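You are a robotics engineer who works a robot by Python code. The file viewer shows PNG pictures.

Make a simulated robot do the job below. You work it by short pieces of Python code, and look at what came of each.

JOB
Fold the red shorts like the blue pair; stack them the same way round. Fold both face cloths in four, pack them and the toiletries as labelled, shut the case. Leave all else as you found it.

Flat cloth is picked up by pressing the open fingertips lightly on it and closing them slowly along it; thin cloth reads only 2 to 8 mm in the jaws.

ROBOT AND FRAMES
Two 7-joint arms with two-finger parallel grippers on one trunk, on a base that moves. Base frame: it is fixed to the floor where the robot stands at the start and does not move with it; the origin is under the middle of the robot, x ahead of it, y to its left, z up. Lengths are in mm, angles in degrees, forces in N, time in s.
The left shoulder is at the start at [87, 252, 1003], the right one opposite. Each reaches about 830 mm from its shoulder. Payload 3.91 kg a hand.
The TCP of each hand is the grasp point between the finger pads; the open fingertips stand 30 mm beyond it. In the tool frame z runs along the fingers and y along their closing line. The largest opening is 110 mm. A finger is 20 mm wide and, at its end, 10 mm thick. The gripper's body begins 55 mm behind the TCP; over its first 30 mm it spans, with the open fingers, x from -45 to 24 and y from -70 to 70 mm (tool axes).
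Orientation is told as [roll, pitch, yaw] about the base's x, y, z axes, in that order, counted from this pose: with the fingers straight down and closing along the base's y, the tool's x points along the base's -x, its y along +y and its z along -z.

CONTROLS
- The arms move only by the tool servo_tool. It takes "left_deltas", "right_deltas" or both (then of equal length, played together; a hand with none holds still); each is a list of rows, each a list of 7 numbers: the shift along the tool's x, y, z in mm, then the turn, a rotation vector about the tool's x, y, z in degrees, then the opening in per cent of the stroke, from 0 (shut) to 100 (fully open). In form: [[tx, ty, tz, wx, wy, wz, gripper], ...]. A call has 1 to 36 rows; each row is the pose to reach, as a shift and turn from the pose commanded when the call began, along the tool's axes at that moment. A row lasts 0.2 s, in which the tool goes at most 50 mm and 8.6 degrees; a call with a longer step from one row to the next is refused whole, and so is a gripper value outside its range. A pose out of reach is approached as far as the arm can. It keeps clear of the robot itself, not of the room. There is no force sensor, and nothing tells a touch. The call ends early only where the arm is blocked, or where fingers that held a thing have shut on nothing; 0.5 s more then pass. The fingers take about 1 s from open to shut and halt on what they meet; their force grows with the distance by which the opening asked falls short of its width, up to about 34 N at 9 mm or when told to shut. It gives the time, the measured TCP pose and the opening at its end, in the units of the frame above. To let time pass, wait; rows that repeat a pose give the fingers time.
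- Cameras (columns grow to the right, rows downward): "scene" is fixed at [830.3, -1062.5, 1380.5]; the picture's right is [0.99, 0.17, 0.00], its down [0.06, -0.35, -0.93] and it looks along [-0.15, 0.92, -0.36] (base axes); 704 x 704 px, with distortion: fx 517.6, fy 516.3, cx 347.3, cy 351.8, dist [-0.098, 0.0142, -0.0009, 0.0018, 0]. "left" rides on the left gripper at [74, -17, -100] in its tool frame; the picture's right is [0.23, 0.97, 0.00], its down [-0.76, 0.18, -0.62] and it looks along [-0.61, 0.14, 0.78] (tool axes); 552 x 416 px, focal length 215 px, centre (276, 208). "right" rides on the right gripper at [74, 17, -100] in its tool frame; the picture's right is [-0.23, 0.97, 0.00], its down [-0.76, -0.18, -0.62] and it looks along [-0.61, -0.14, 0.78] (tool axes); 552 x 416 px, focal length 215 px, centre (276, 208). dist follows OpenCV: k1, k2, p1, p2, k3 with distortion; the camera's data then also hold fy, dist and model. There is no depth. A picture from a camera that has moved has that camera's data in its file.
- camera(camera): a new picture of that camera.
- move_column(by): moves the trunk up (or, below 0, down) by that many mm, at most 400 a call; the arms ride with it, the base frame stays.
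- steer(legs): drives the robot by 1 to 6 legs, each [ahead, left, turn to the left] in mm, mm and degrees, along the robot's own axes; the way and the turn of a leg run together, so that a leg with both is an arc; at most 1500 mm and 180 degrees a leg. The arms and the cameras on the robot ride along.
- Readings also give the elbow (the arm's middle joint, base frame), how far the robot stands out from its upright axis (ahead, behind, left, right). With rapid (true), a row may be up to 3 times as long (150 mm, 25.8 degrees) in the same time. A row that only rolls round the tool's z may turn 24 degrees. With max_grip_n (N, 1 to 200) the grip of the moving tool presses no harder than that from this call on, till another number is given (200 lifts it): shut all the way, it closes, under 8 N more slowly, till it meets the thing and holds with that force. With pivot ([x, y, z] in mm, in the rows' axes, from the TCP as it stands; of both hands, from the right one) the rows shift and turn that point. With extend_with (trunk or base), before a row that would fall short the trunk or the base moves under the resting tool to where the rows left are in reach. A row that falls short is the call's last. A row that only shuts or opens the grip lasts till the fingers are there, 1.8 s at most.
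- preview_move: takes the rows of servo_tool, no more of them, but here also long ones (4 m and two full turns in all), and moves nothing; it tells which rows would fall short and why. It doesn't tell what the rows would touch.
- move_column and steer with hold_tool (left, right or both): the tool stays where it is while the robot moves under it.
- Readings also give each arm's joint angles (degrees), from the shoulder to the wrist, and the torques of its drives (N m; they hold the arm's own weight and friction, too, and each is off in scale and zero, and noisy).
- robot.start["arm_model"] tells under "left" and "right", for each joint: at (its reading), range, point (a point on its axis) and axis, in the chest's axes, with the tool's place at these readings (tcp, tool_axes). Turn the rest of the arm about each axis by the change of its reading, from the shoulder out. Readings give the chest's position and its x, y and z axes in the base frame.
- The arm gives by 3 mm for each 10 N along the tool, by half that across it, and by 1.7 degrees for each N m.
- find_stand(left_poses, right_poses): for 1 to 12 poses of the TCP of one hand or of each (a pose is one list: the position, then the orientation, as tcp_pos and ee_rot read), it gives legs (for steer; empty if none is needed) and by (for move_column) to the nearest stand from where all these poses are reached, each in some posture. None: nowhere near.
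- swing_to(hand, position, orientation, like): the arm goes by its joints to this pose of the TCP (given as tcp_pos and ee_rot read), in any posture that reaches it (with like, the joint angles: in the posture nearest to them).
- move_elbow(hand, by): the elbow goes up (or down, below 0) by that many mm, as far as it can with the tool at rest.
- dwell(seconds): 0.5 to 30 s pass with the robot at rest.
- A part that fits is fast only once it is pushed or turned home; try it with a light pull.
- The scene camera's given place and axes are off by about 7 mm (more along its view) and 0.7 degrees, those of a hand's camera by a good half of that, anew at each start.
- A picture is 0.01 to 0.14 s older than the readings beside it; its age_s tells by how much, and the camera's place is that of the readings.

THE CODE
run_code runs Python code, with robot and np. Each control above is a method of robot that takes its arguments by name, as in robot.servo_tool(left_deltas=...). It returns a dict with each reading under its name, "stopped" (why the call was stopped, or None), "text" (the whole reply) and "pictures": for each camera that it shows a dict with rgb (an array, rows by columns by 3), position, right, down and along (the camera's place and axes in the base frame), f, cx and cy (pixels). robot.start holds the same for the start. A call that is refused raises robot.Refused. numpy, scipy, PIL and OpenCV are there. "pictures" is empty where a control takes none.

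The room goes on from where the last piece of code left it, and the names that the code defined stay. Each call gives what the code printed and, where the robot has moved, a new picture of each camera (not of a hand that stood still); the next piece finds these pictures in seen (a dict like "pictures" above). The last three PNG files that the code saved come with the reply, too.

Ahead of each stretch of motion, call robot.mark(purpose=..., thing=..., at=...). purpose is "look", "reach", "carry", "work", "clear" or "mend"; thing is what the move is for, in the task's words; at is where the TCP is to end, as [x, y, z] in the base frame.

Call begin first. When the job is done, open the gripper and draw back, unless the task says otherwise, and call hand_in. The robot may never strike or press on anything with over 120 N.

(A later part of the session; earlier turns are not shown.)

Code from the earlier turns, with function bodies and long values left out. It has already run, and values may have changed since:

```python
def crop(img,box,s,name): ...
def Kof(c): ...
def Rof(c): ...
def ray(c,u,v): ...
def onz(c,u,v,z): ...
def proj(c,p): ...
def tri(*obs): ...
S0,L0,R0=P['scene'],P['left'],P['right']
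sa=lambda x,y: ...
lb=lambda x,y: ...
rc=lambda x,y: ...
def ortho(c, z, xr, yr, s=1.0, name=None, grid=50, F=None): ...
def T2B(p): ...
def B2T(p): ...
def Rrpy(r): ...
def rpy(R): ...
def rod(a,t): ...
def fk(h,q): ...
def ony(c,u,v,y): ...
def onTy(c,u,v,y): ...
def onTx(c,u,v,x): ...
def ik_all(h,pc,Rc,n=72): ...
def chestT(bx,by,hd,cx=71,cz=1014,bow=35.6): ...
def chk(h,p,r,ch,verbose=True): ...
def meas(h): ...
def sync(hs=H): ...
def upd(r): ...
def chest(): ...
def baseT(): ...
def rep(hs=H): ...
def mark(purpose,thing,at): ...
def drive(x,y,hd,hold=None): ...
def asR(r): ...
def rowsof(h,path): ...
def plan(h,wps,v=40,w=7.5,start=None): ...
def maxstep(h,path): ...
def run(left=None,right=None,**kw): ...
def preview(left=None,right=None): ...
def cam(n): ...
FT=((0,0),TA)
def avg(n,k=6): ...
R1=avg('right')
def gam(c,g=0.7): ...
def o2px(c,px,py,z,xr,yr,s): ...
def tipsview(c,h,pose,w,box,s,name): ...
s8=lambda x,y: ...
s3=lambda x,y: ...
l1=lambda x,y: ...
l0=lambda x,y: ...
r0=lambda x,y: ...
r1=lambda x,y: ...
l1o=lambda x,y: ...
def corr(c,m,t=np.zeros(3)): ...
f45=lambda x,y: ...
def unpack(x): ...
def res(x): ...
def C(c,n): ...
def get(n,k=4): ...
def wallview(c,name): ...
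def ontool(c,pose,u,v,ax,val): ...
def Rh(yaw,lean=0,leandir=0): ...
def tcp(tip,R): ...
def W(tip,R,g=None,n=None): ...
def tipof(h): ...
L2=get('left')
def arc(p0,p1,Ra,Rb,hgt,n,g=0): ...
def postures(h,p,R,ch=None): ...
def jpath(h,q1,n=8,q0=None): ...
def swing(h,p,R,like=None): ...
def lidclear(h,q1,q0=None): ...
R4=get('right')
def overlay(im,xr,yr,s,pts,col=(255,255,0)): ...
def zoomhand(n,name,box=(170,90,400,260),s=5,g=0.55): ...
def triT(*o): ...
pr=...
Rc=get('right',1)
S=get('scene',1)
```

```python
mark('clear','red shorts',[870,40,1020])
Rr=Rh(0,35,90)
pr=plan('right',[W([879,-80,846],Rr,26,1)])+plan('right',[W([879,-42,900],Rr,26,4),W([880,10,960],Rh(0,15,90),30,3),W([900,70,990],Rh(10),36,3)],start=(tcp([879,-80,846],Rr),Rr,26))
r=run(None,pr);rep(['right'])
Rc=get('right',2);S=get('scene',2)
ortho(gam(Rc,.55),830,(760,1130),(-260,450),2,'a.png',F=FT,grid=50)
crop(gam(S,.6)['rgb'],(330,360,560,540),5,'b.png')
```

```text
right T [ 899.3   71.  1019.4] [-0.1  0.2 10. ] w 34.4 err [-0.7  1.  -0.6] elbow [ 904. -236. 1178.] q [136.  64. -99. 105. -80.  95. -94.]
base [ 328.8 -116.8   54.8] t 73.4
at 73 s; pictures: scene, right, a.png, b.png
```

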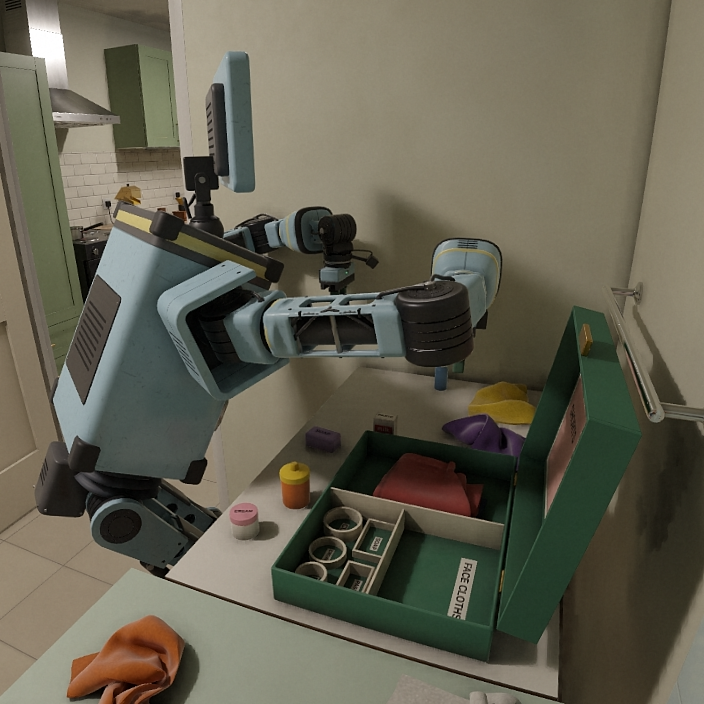

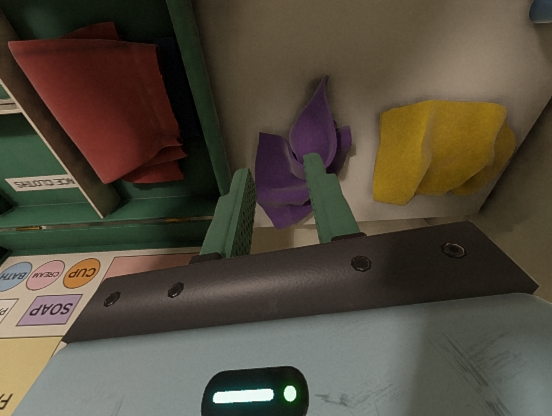

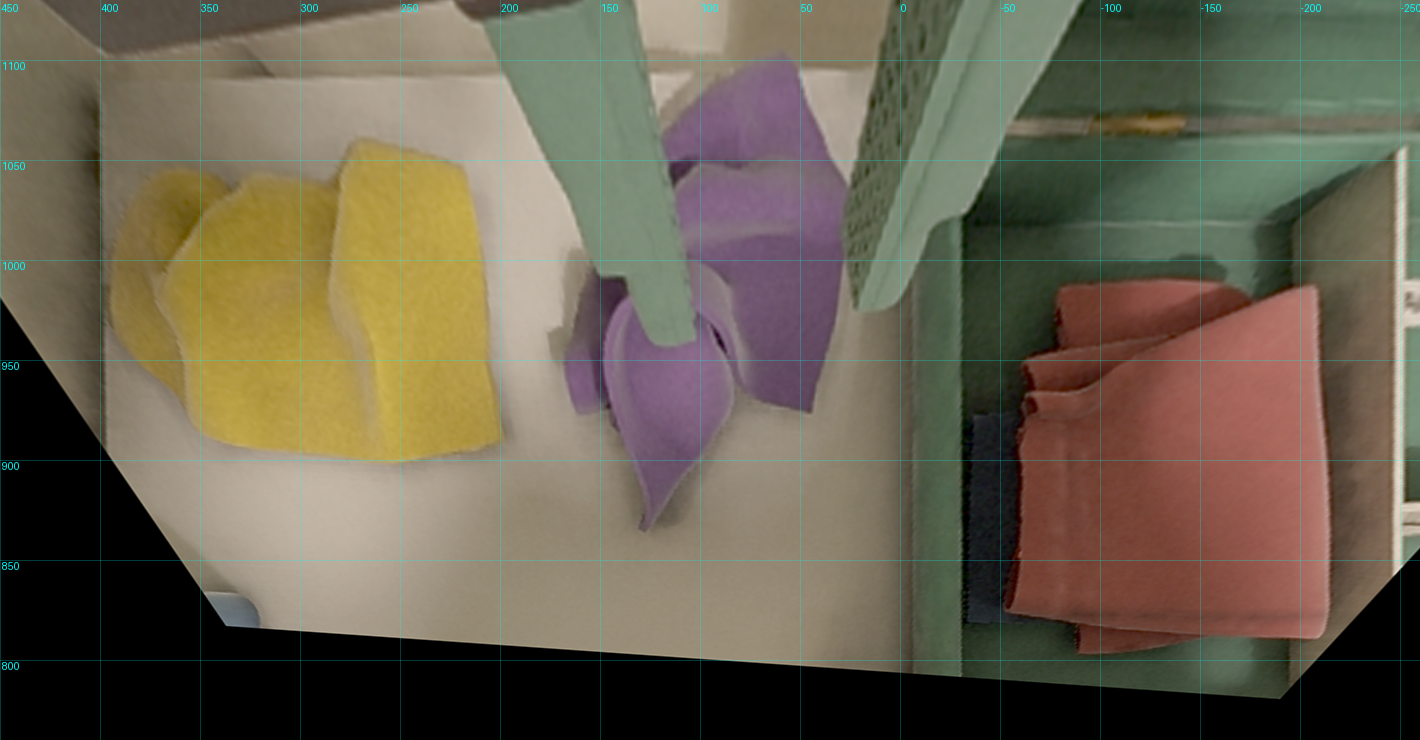

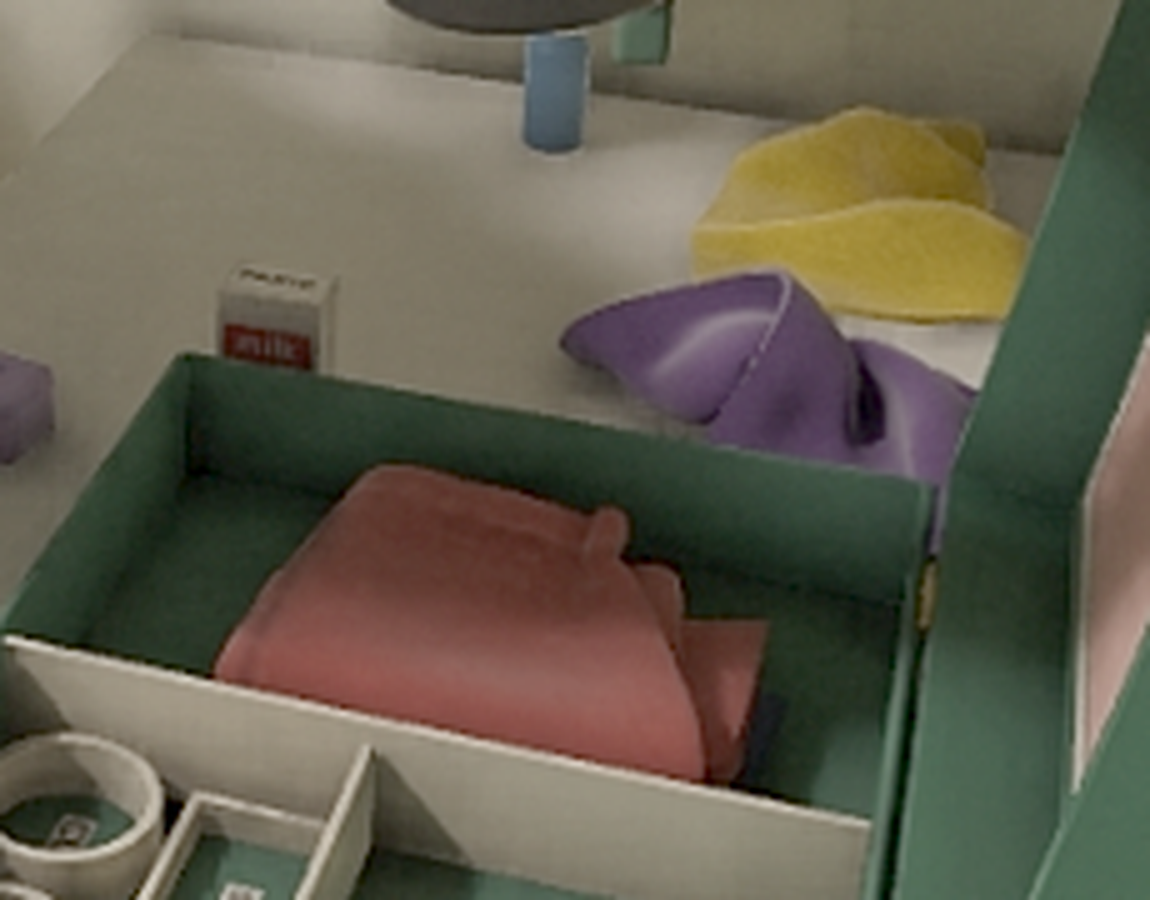

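```python
R5=get('right',4);S5=get('scene',4)
crop(gam(R5,.6)['rgb'],(240,60,530,240),4.8,'a.png')
crop(gam(L2,.6)['rgb'],(0,15,170,215),6,'b.png')
crop(gam(R4,.6)['rgb'],(110,170,420,290),4.5,'c.png')
```

```text
at 73 s; pictures: a.png, b.png, c.png
```

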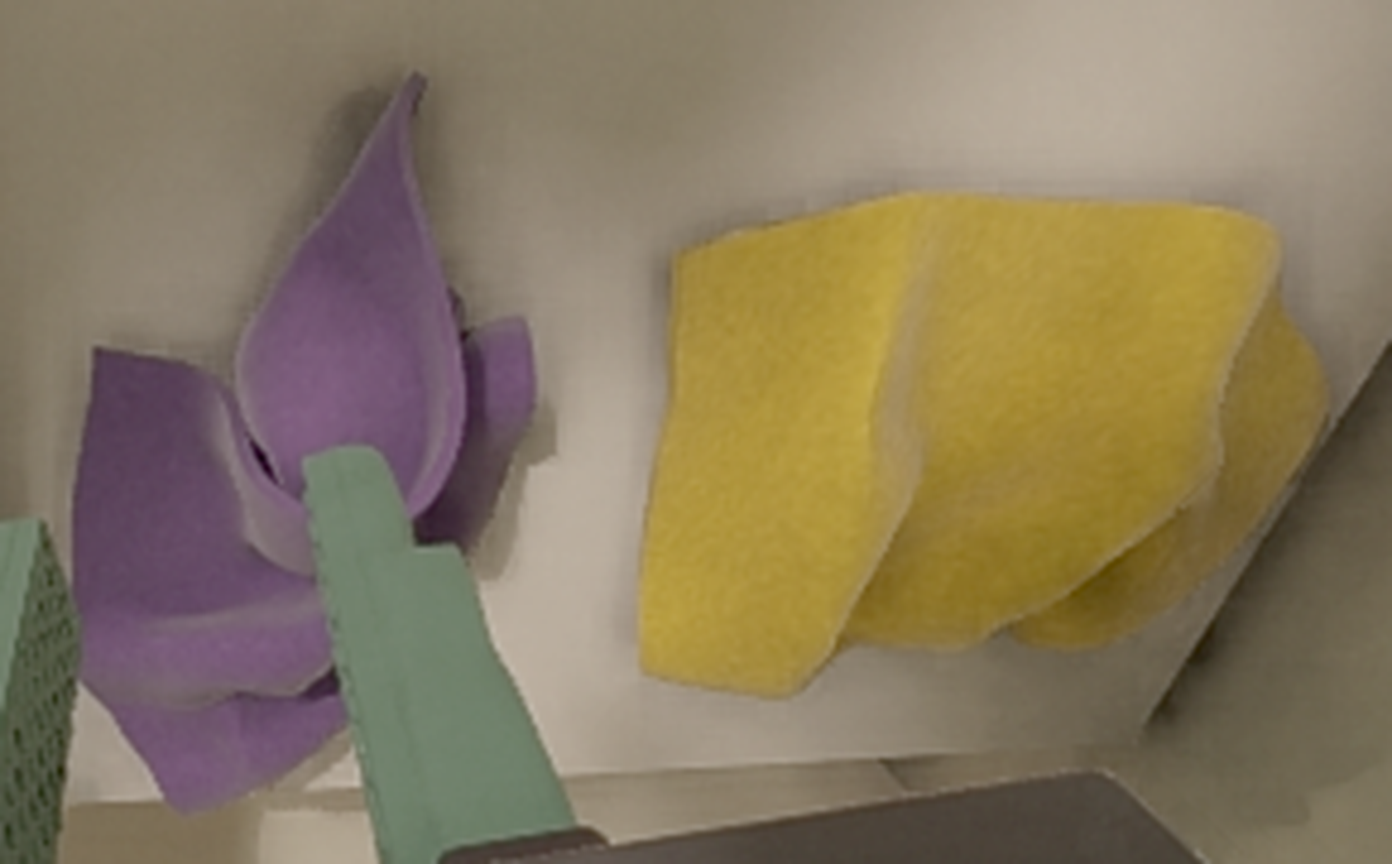

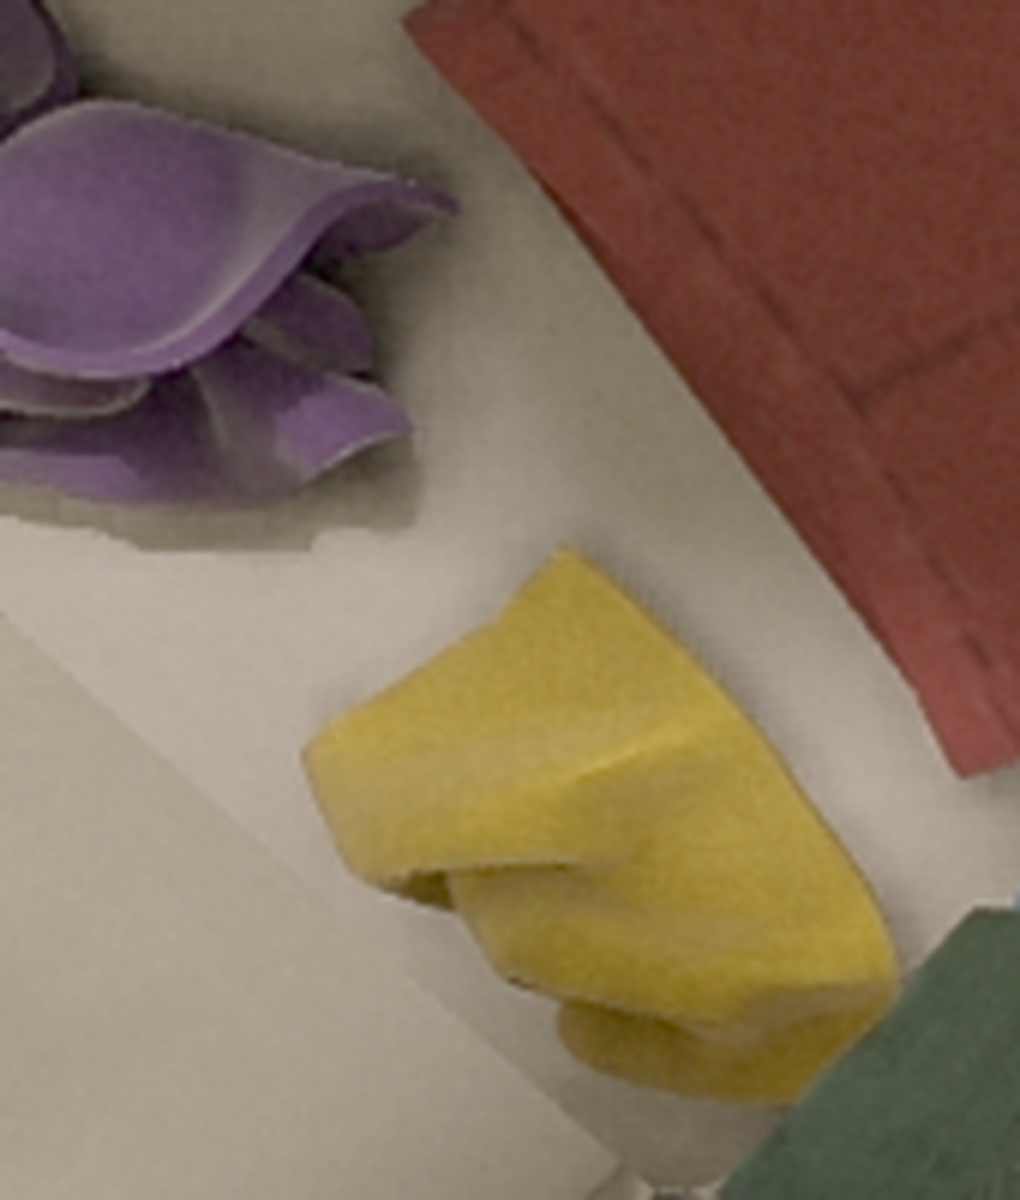

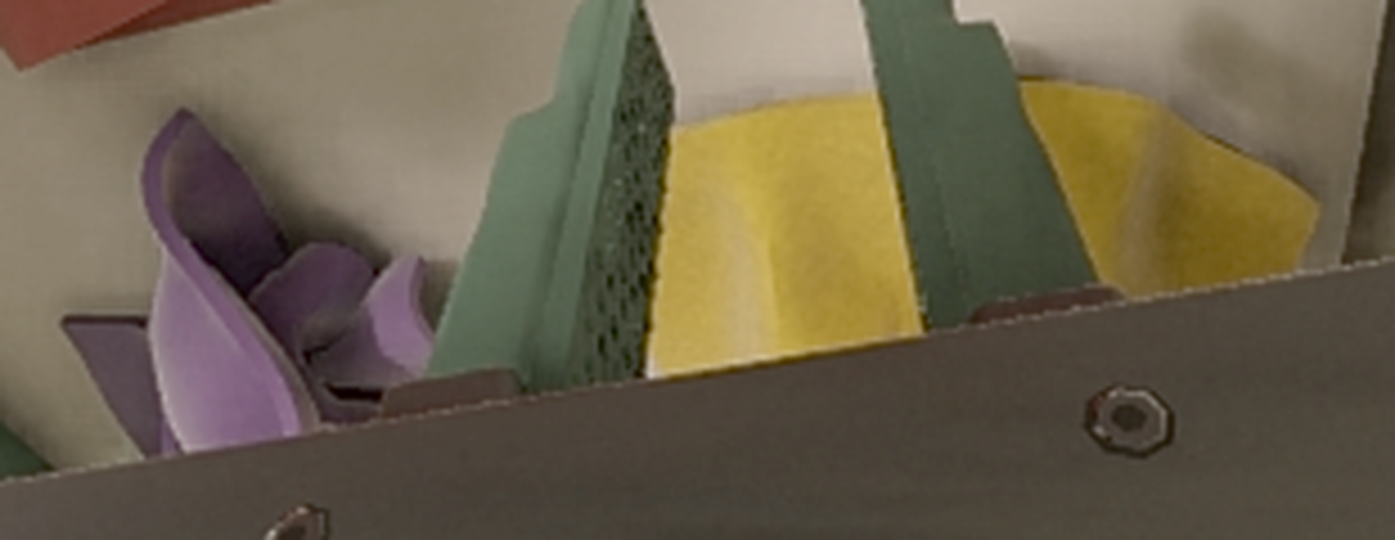

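```python
crop(gam(R1,.8)['rgb'],(0,0,240,240),5.5,'a.png')
crop(gam(S5,.8)['rgb'],(40,590,560,704),2.7,'b.png')
crop(gam(R0,.8)['rgb'],(0,120,260,320),5.3,'c.png')
```

```text
at 73 s; pictures: a.png, b.png, c.png
```

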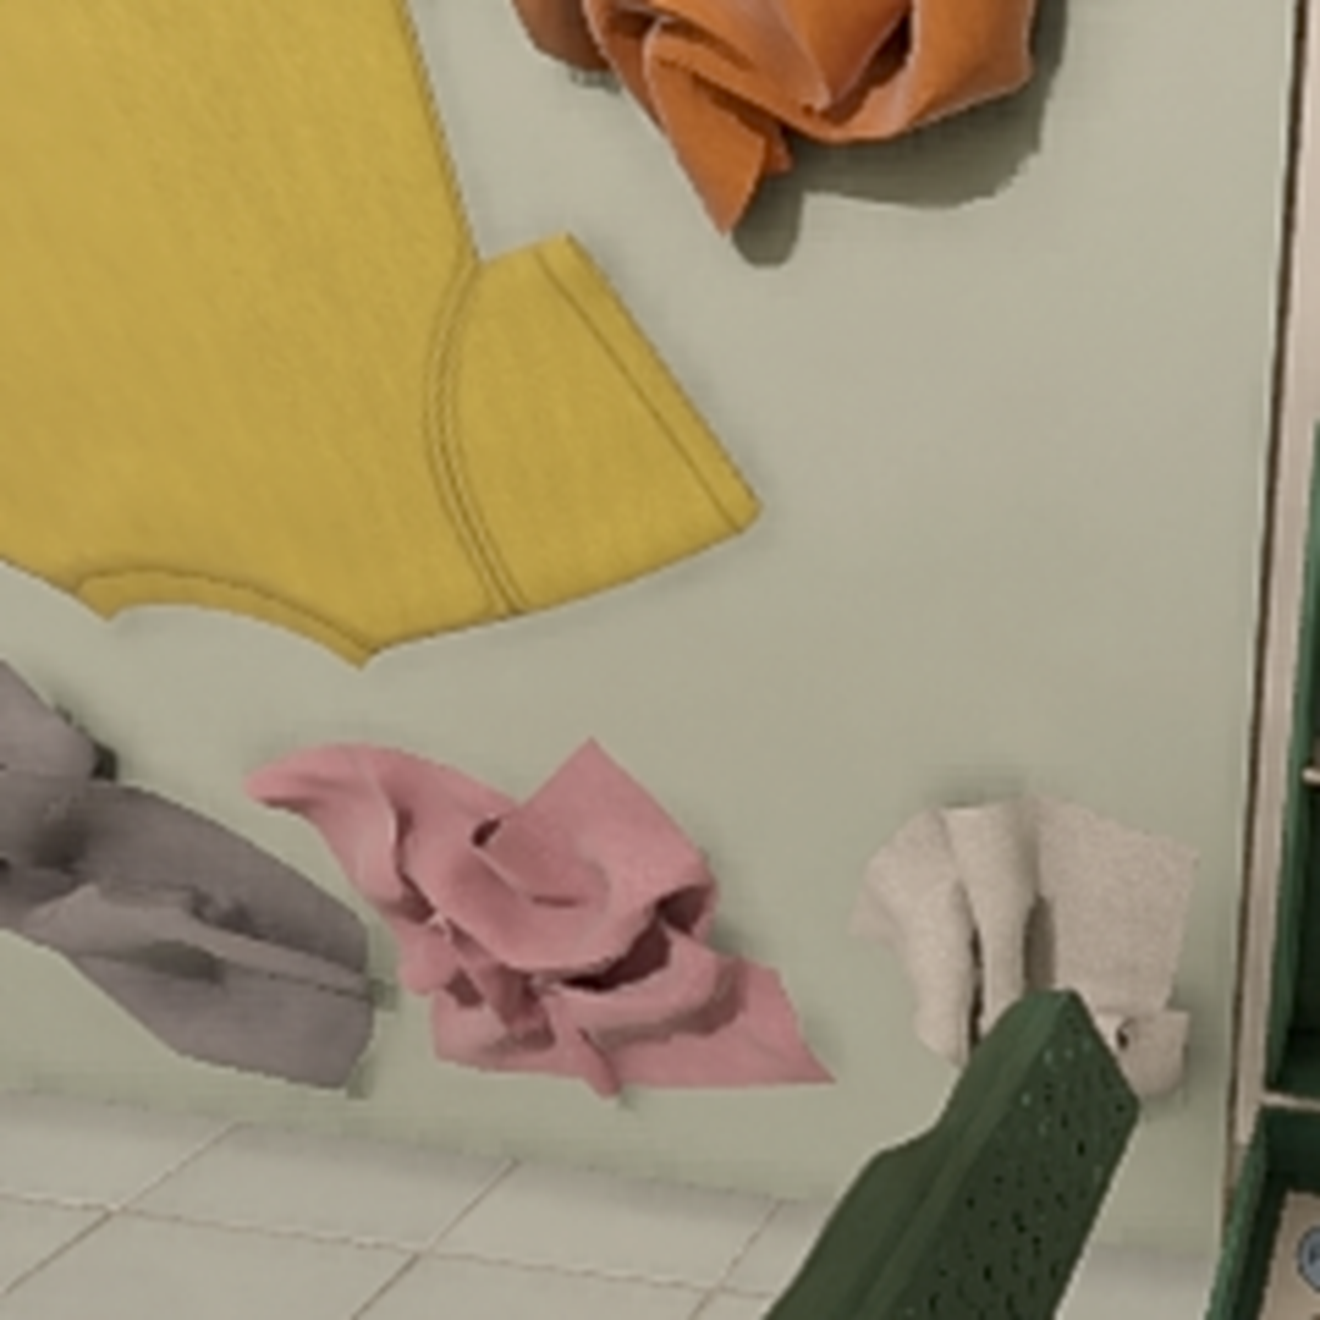

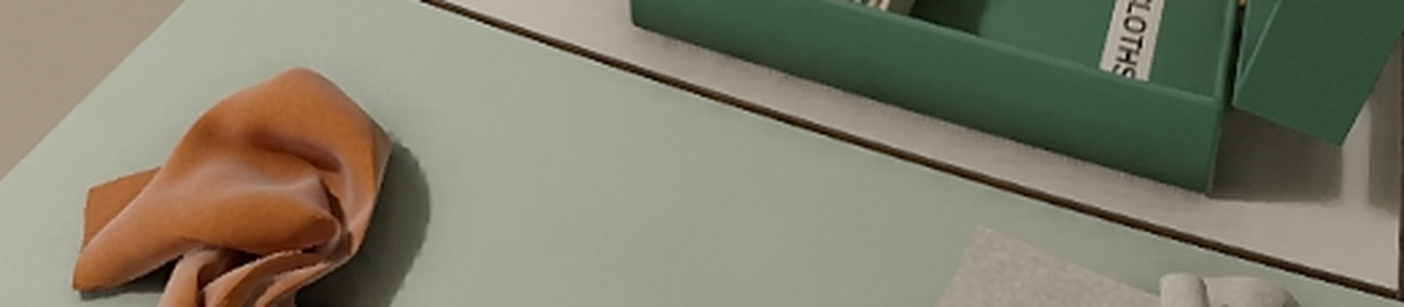

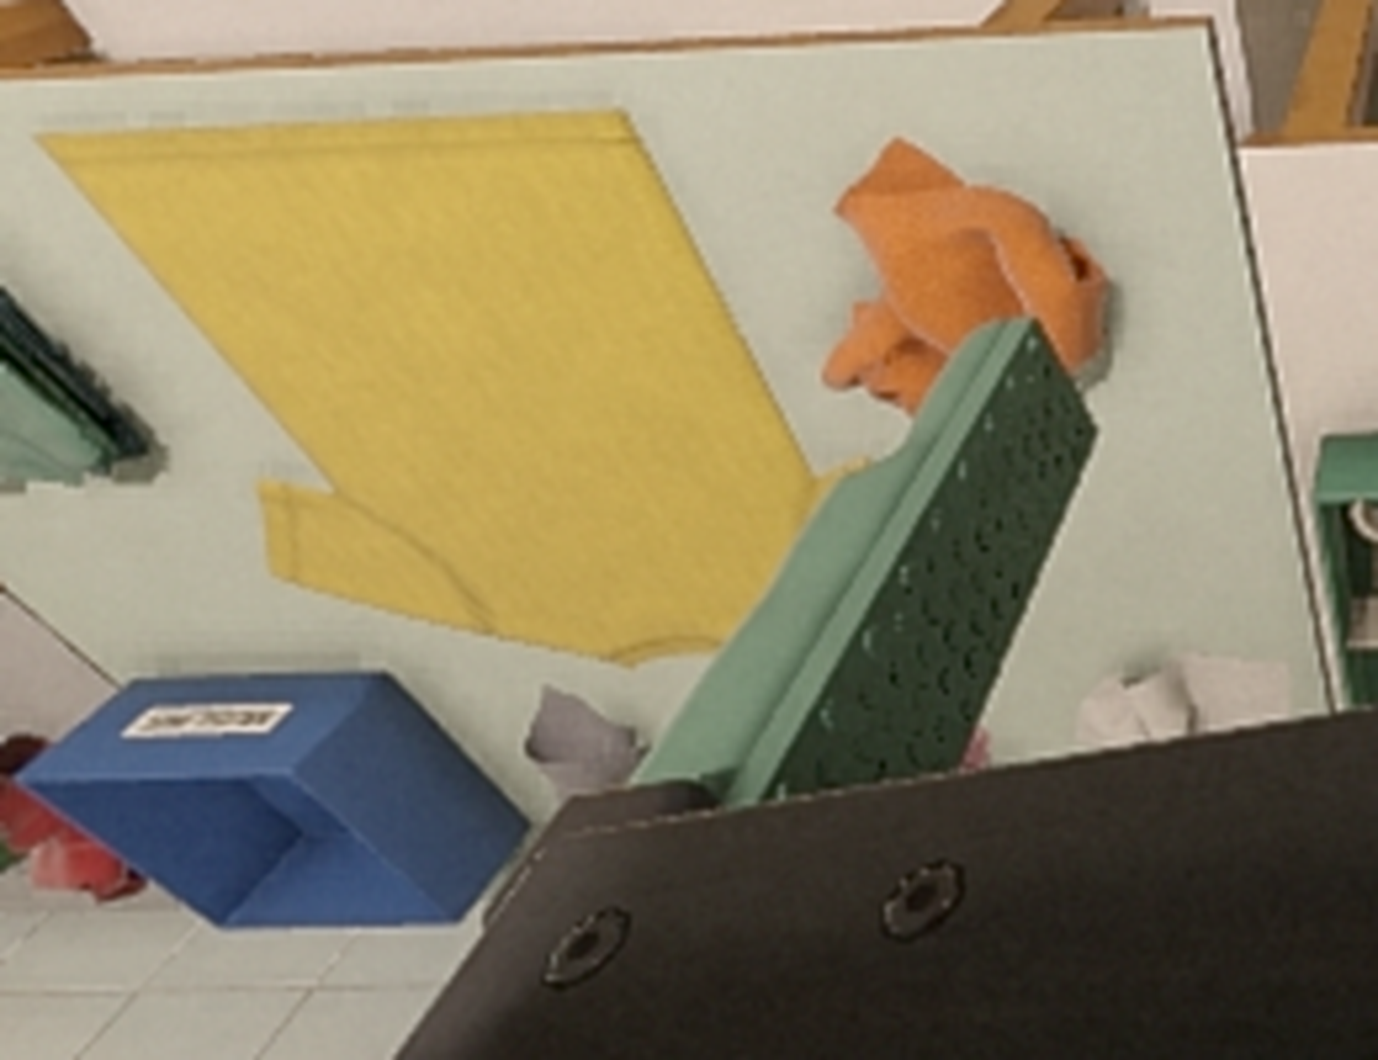

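```python
r5=lambda x,y:(R5,240+x/4.8-.5,60+y/4.8-.5); l2=lambda x,y:(L2,x/6-.5,15+y/6-.5); r4=lambda x,y:(R4,110+x/4.5-.5,170+y/4.5-.5)
print('A',triT(r5(678,255),l2(568,545)),'ridge',triT(r5(915,195),l2(735,705)),'bend',triT(r5(1270,225),l2(895,965),r4(1150,102)),'B',triT(r5(1328,395),r4(1320,208)),'far',triT(r5(642,672),l2(302,752)))
RY=Rh(-100,10,-100)
mark('reach','face cloths',[915,320,920])
pr=plan('right',[W([915,220,950],Rh(-50,5,-100),38,8),W([918,322,885],RY,38,7)])
preview(None,pr+plan('right',[W([925,328,800],RY,38,2)],start=pr[-1]))
```

```text
A (array([917., 211., 802.]), [1.0, 1.0]) ridge (array([905., 270., 804.]), [1.1, 1.1]) bend (array([922., 373., 807.]), [2.8, 2.2, 4.0]) B (array([975., 425., 801.]), [2.4, 2.4]) far (array([1060.,  227.,  808.]), [2.6, 2.6])
{'right': array([42.7,  7.5])} 17 every row is in reach
at 73 s; pictures: scene
```

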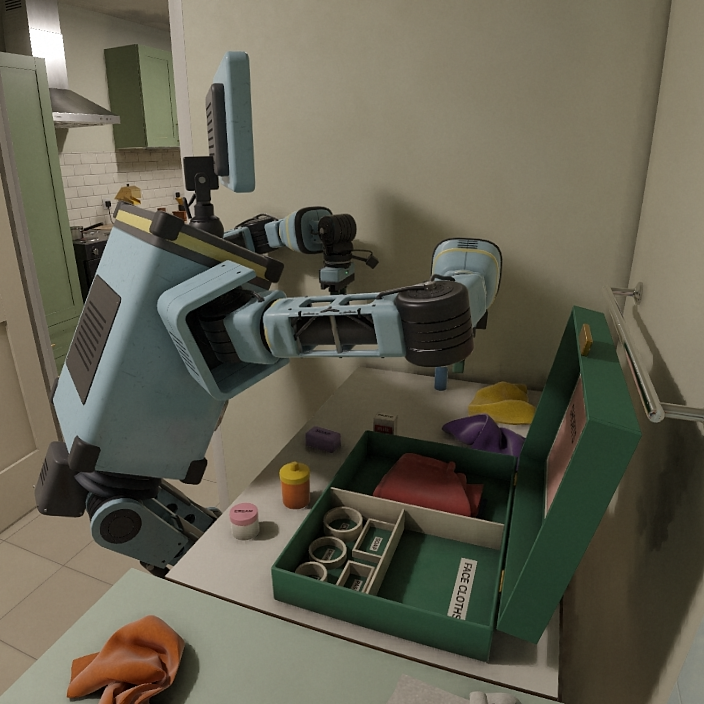

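```python
r=run(None,pr);rep(['right'])
R6=get('right',2)
ortho(gam(R6,.6),803,(840,1100),(170,450),4,'a.png',F=FT,grid=20)
```

```text
right T [916.  317.4 913.2] [   0.1    9.7 -100. ] w 37.2 err [-1.1  0.5 -1.3] elbow [ 846.  -14. 1138.] q [ 121.   24. -103.   54.  -81.   72.    4.]
base [ 328.8 -116.8   54.8] t 76.9
at 77 s; pictures: scene, right, a.png
```

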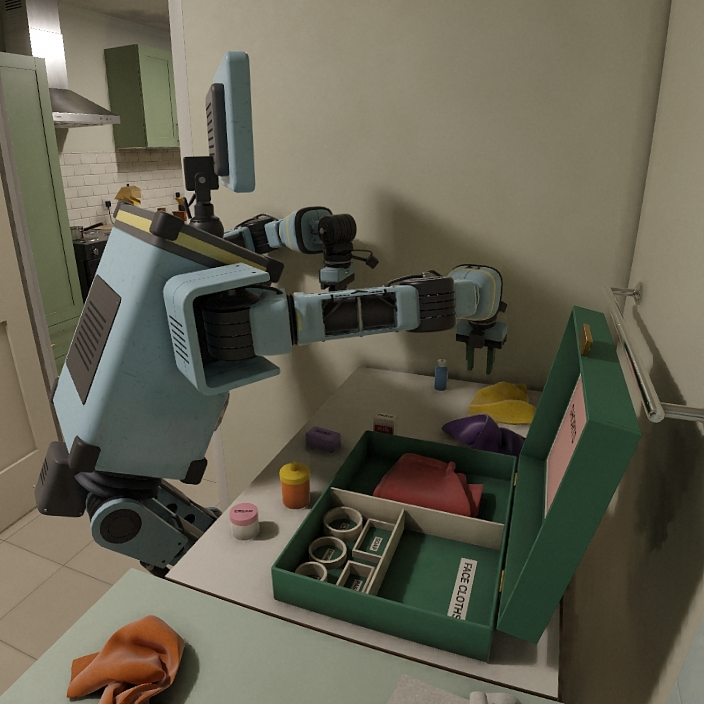

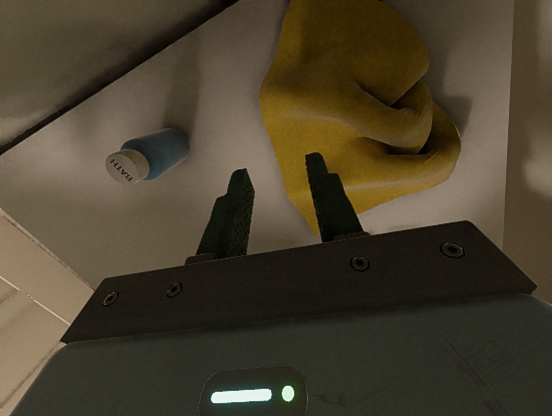

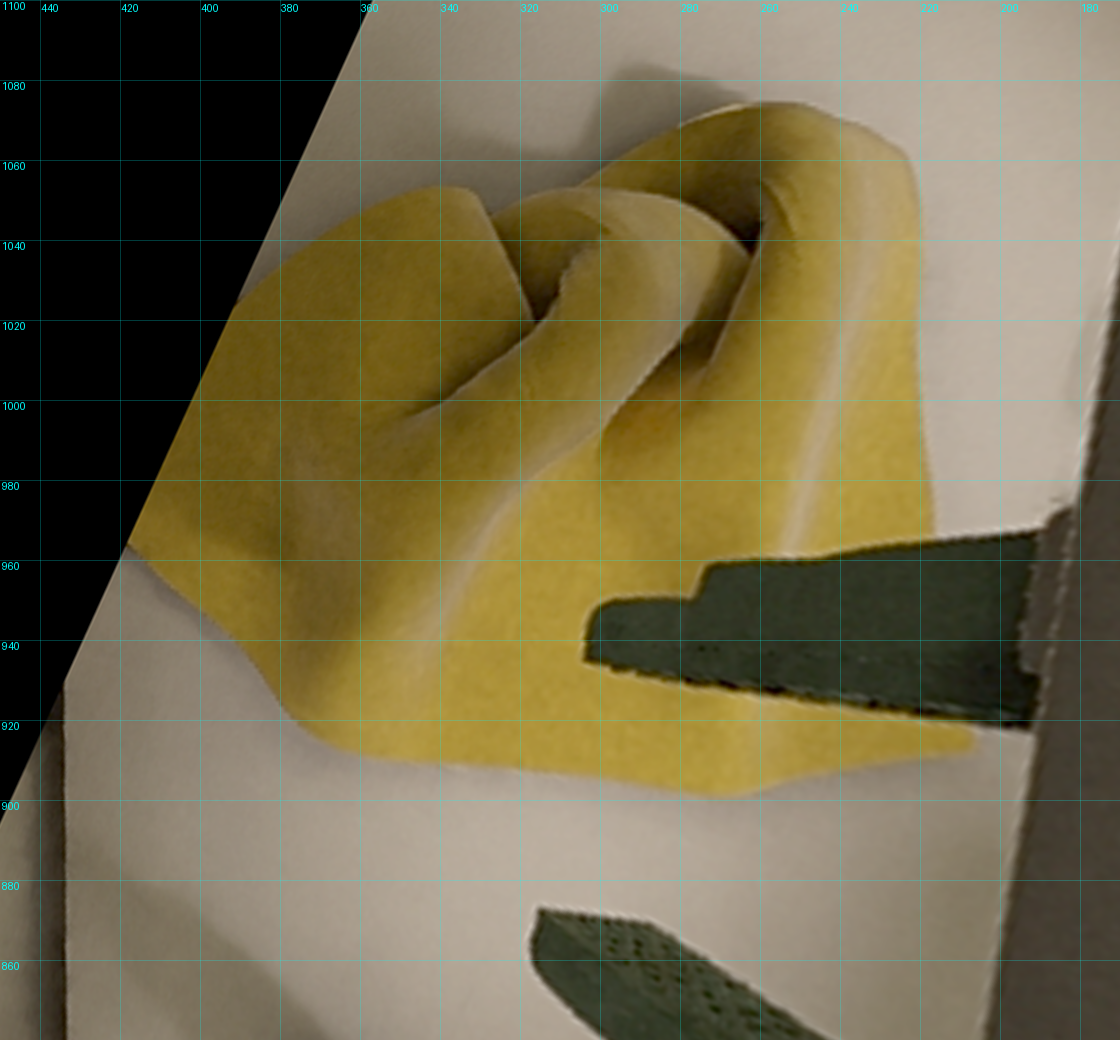

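```python
RY=Rh(-95,10,-95)
mark('reach','face cloths',[922,320,830])
r=run(None,plan('right',[W([922,325,825],RY,38,3),W([922,325,800.5],RY,38,2)]));rep(['right']);print(tipof('right'))
r=run(None,plan('right',[W([926,325,800.5],RY,0,9),W([926,325,801],RY,0,2)]));rep(['right'])
```

```text
right T [920.5 320.1 833.7] [ -0.1  10.1 -95.1] w 36.8 err [-1.   0.3  3.7] elbow [ 833.   -0. 1091.] q [ 112.   21. -103.   45.  -82.   66.   -6.]
base [ 328.7 -116.8   54.8] t 78.3
[920.9 325.4 804.2]
right T [925.7 319.9 833.7] [ -0.2  10.1 -95.2] w 4.0 err [0.1 0.1 3.2] elbow [ 832.    1. 1090.] q [ 112.   21. -102.   44.  -82.   66.   -8.]
base [ 328.8 -116.8   54.8] t 86.7
at 87 s; pictures: scene, right
```

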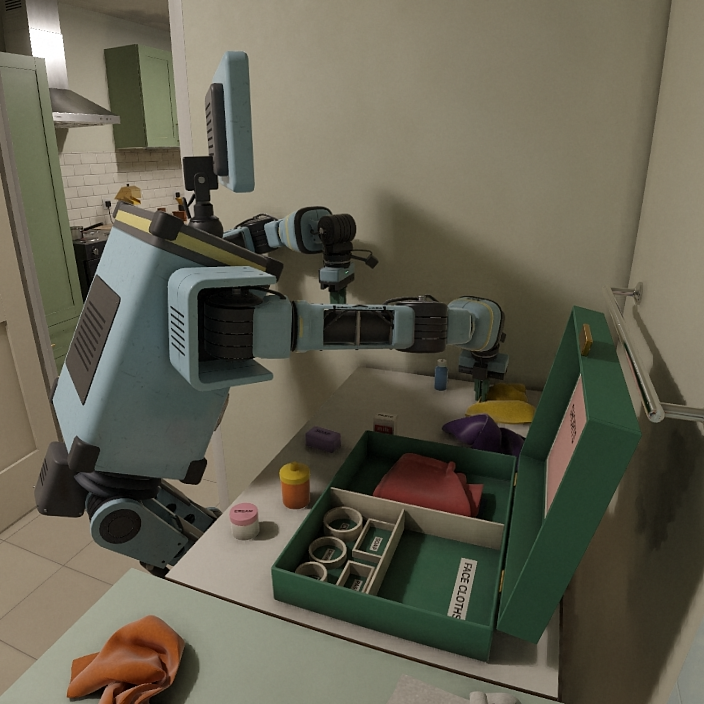

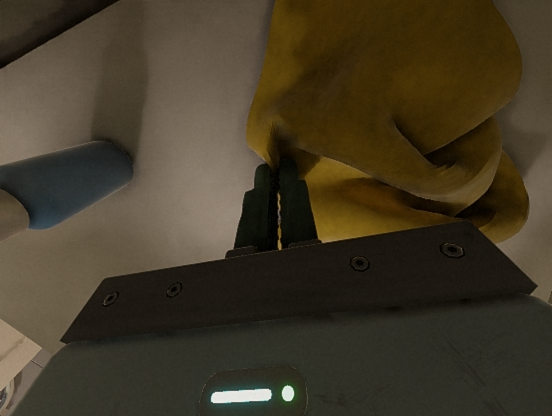

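```python
mark('carry','face cloths',[770,270,1120])
pr=plan('right',[W([932,312,880],RY,0,3),W([930,285,1040],Rh(-100,10,-100),0,5),W([890,262,1120],Rh(-135,10,-135),0,5),W([770,262,1095],Rh(-180,10,-180),0,7)])
preview(None,pr)
r=run(None,pr);rep(['right'])
S=get('scene',1);crop(gam(S,.6)['rgb'],(320,230,560,460),5,'a.png')
```

```text
{'right': array([35.8,  7. ])} 20 every row is in reach
right T [ 764.6  261.9 1123.5] [  -0.1    9.7 -179.8] w 3.6 err [-0.2 -0.1 -1. ] elbow [ 810.  -36. 1290.] q [ 150.   21. -108.   80.  -69.   94.  109.]
base [ 328.7 -116.8   54.8] t 91.2
at 92 s; pictures: scene, right, a.png
```

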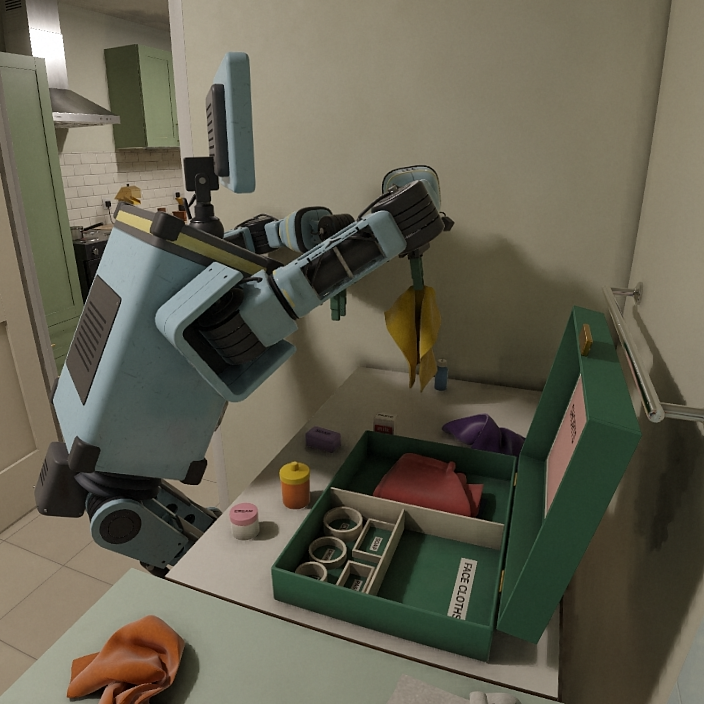

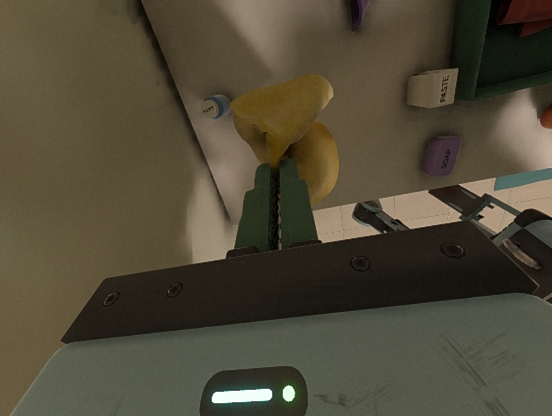

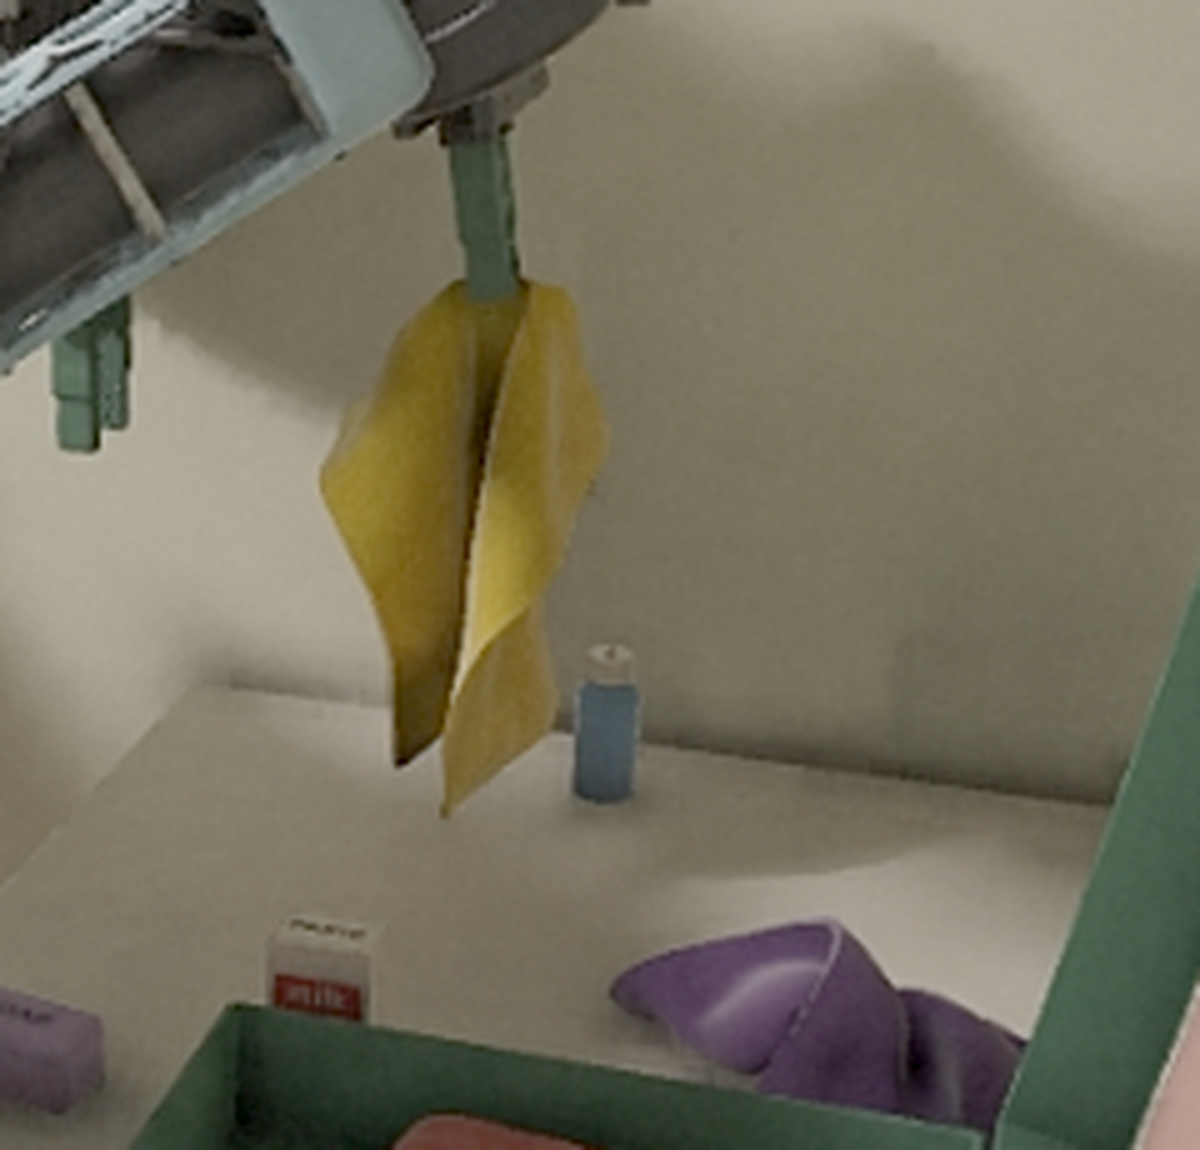

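```python
pr=plan('right',[W([738,150,1075],Rh(-180,2,-180),0,5),W([735,135,1035],Rh(-180),0,2),W([732,185,950],Rh(-180,8,90),0,3),W([730,255,865],Rh(-180,18,90),0,3),W([728,308,816],Rh(-180,25,90),0,3)])
preview(None,pr)
r=run(None,pr);rep(['right'])
S=get('scene',1);crop(gam(S,.6)['rgb'],(320,330,500,450),6,'a.png')
Rc=get('right',1);ortho(gam(Rc,.6),803,(560,900),(20,400),3,'b.png',F=FT,grid=20)
```

```text
{'right': array([40.5,  3.3])} 16 every row is in reach
right T [726.2 321.2 842.6] [ 25.2  -0.2 180. ] w 3.6 err [-1.8  0.5 -0.6] elbow [ 686.  104. 1083.] q [ 112.  -11. -118.   24.  -68.  100.   87.]
base [ 328.7 -116.8   54.8] t 98.0
at 98 s; pictures: scene, right, a.png, b.png
```

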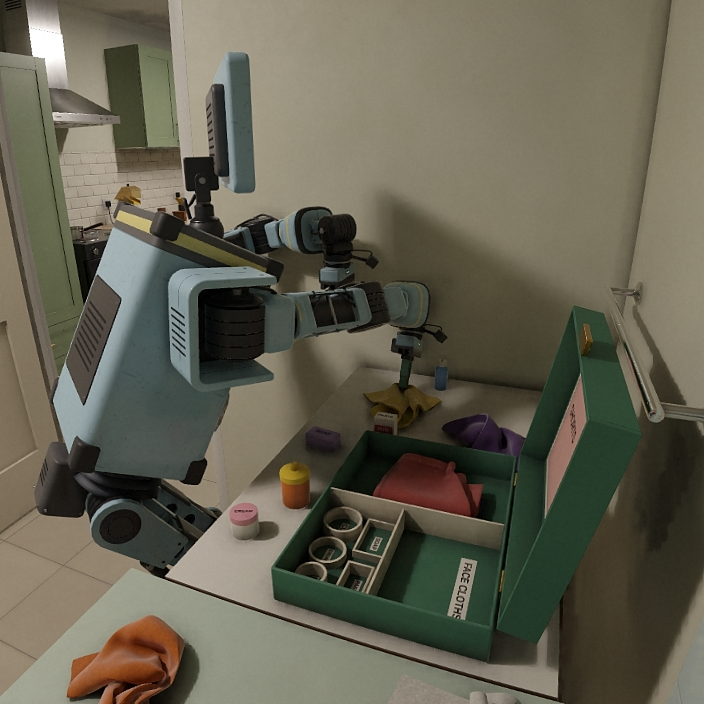

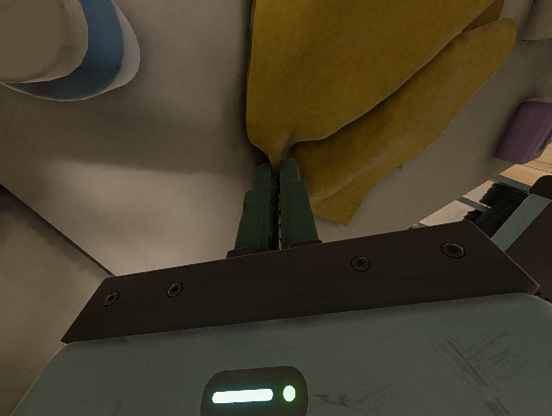

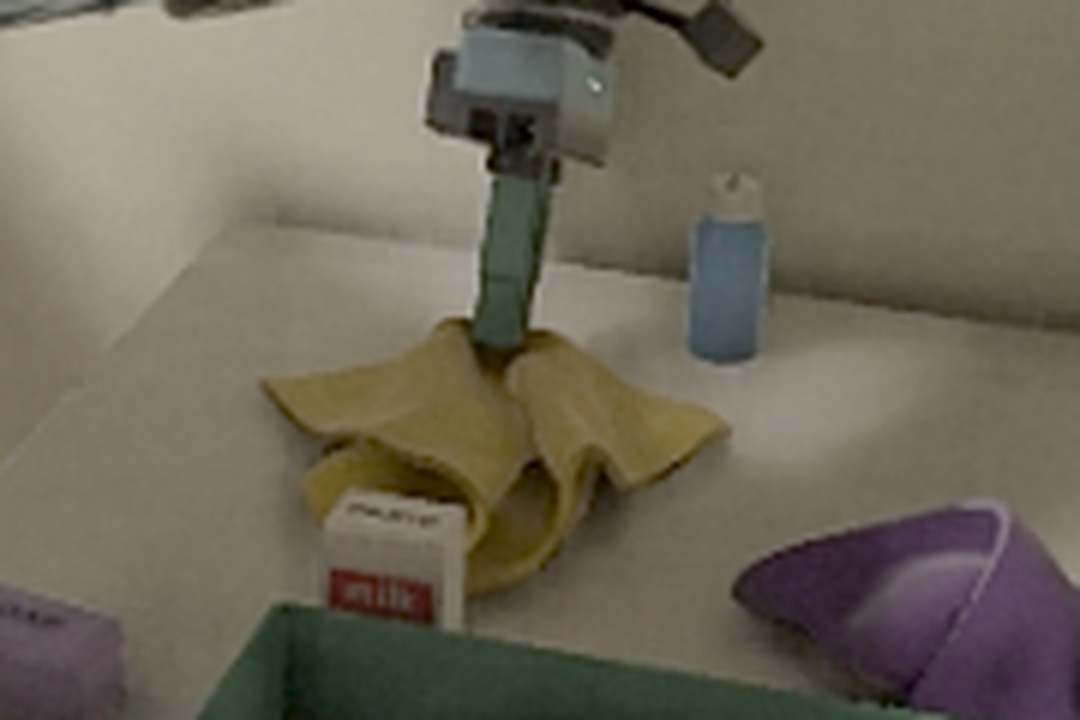

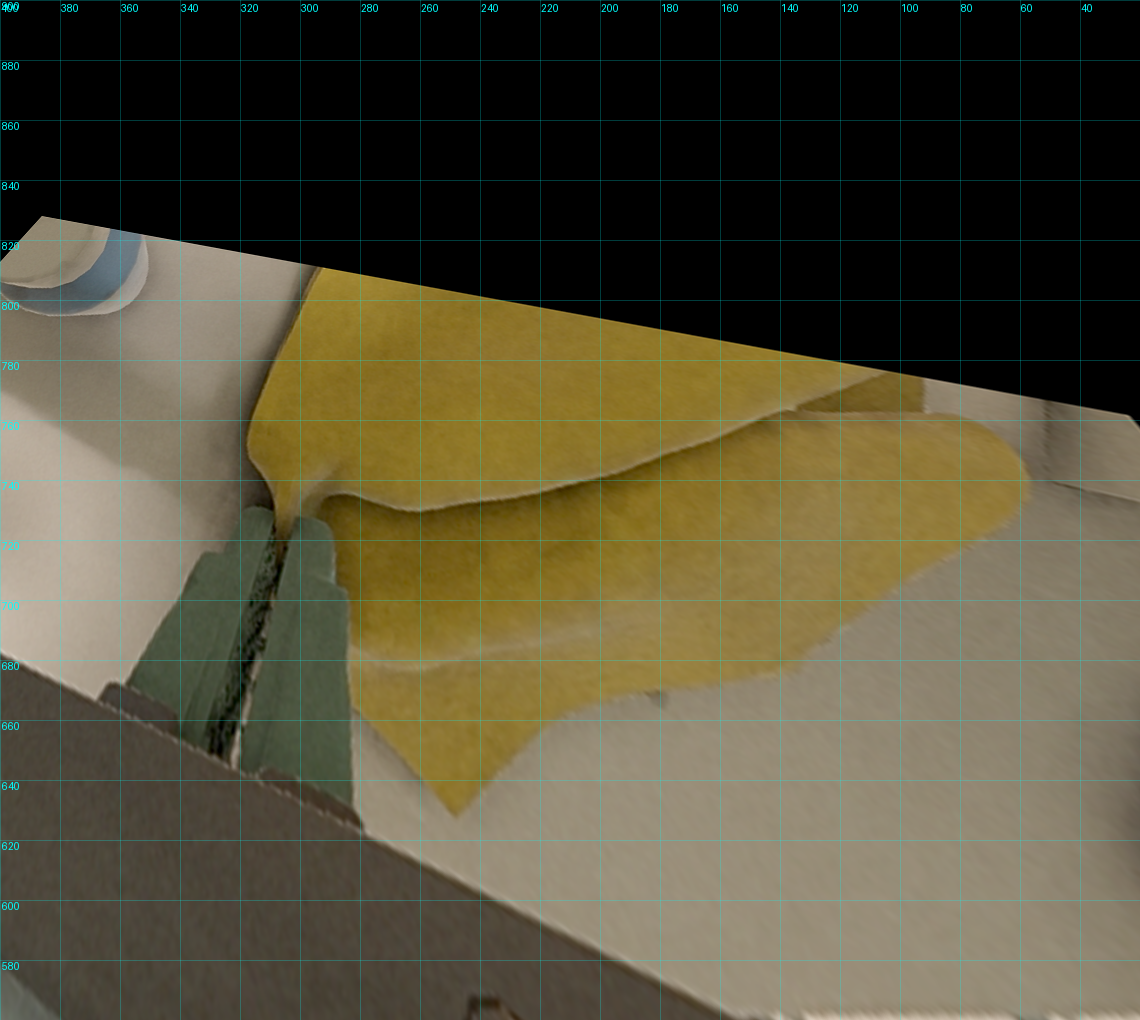

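```python
print(B2T(onz(S,320+262/6,330+382/6,802)),B2T(onz(S,320+730/6,330+432/6,802)))
mark('reach','face cloths',[825,250,900])
Rr=Rh(-180,25,90)
pr=plan('right',[W([728,308,816],Rr,24,1)])+plan('right',[W([730,316,865],Rh(-180,14,90),24,3),W([775,280,895],Rh(-195),30,3),W([822,250,870],Rh(-210),30,3)],start=(tcp([728,308,816],Rr),Rr,24))
pl=plan('left',[W([570,260,995],Rh(185),30,4),W([600,255,930],Rh(205),30,3),W([645,250,870],Rh(225),30,3)])
preview(pl,pr)
r=run(pl,pr);rep()
Lc=get('left',1);Rc=get('right',1)
ortho(gam(Lc,.55),802,(590,730),(170,330),6,'a.png',F=FT,grid=20)
ortho(gam(Rc,.55),802,(740,890),(170,330),6,'b.png',F=FT,grid=20)
```

```text
[640.1 250.6 802. ] [838.9 269.9 802. ]
{'left': array([28.8,  6.7]), 'right': array([28.3,  6.8])} 10 every row is in reach
left T [645.  249.3 900. ] [  -0.2   -0.2 -134.8] w 29.2 err [-0.  -0.7  0. ] elbow [ 356.  353. 1109.] q [115.   5. -93.  85. -92.  87.  70.]
right T [821.4 249.7 899.3] [  0.   -0.2 149.9] w 30.8 err [-0.6 -0.3 -0.7] elbow [ 858.  -42. 1186.] q [ 132.   29. -119.   82.  -74.   70.  133.]
base [ 328.8 -116.8   54.8] t 100.5
at 100 s; pictures: scene, right, left, a.png, b.png
```

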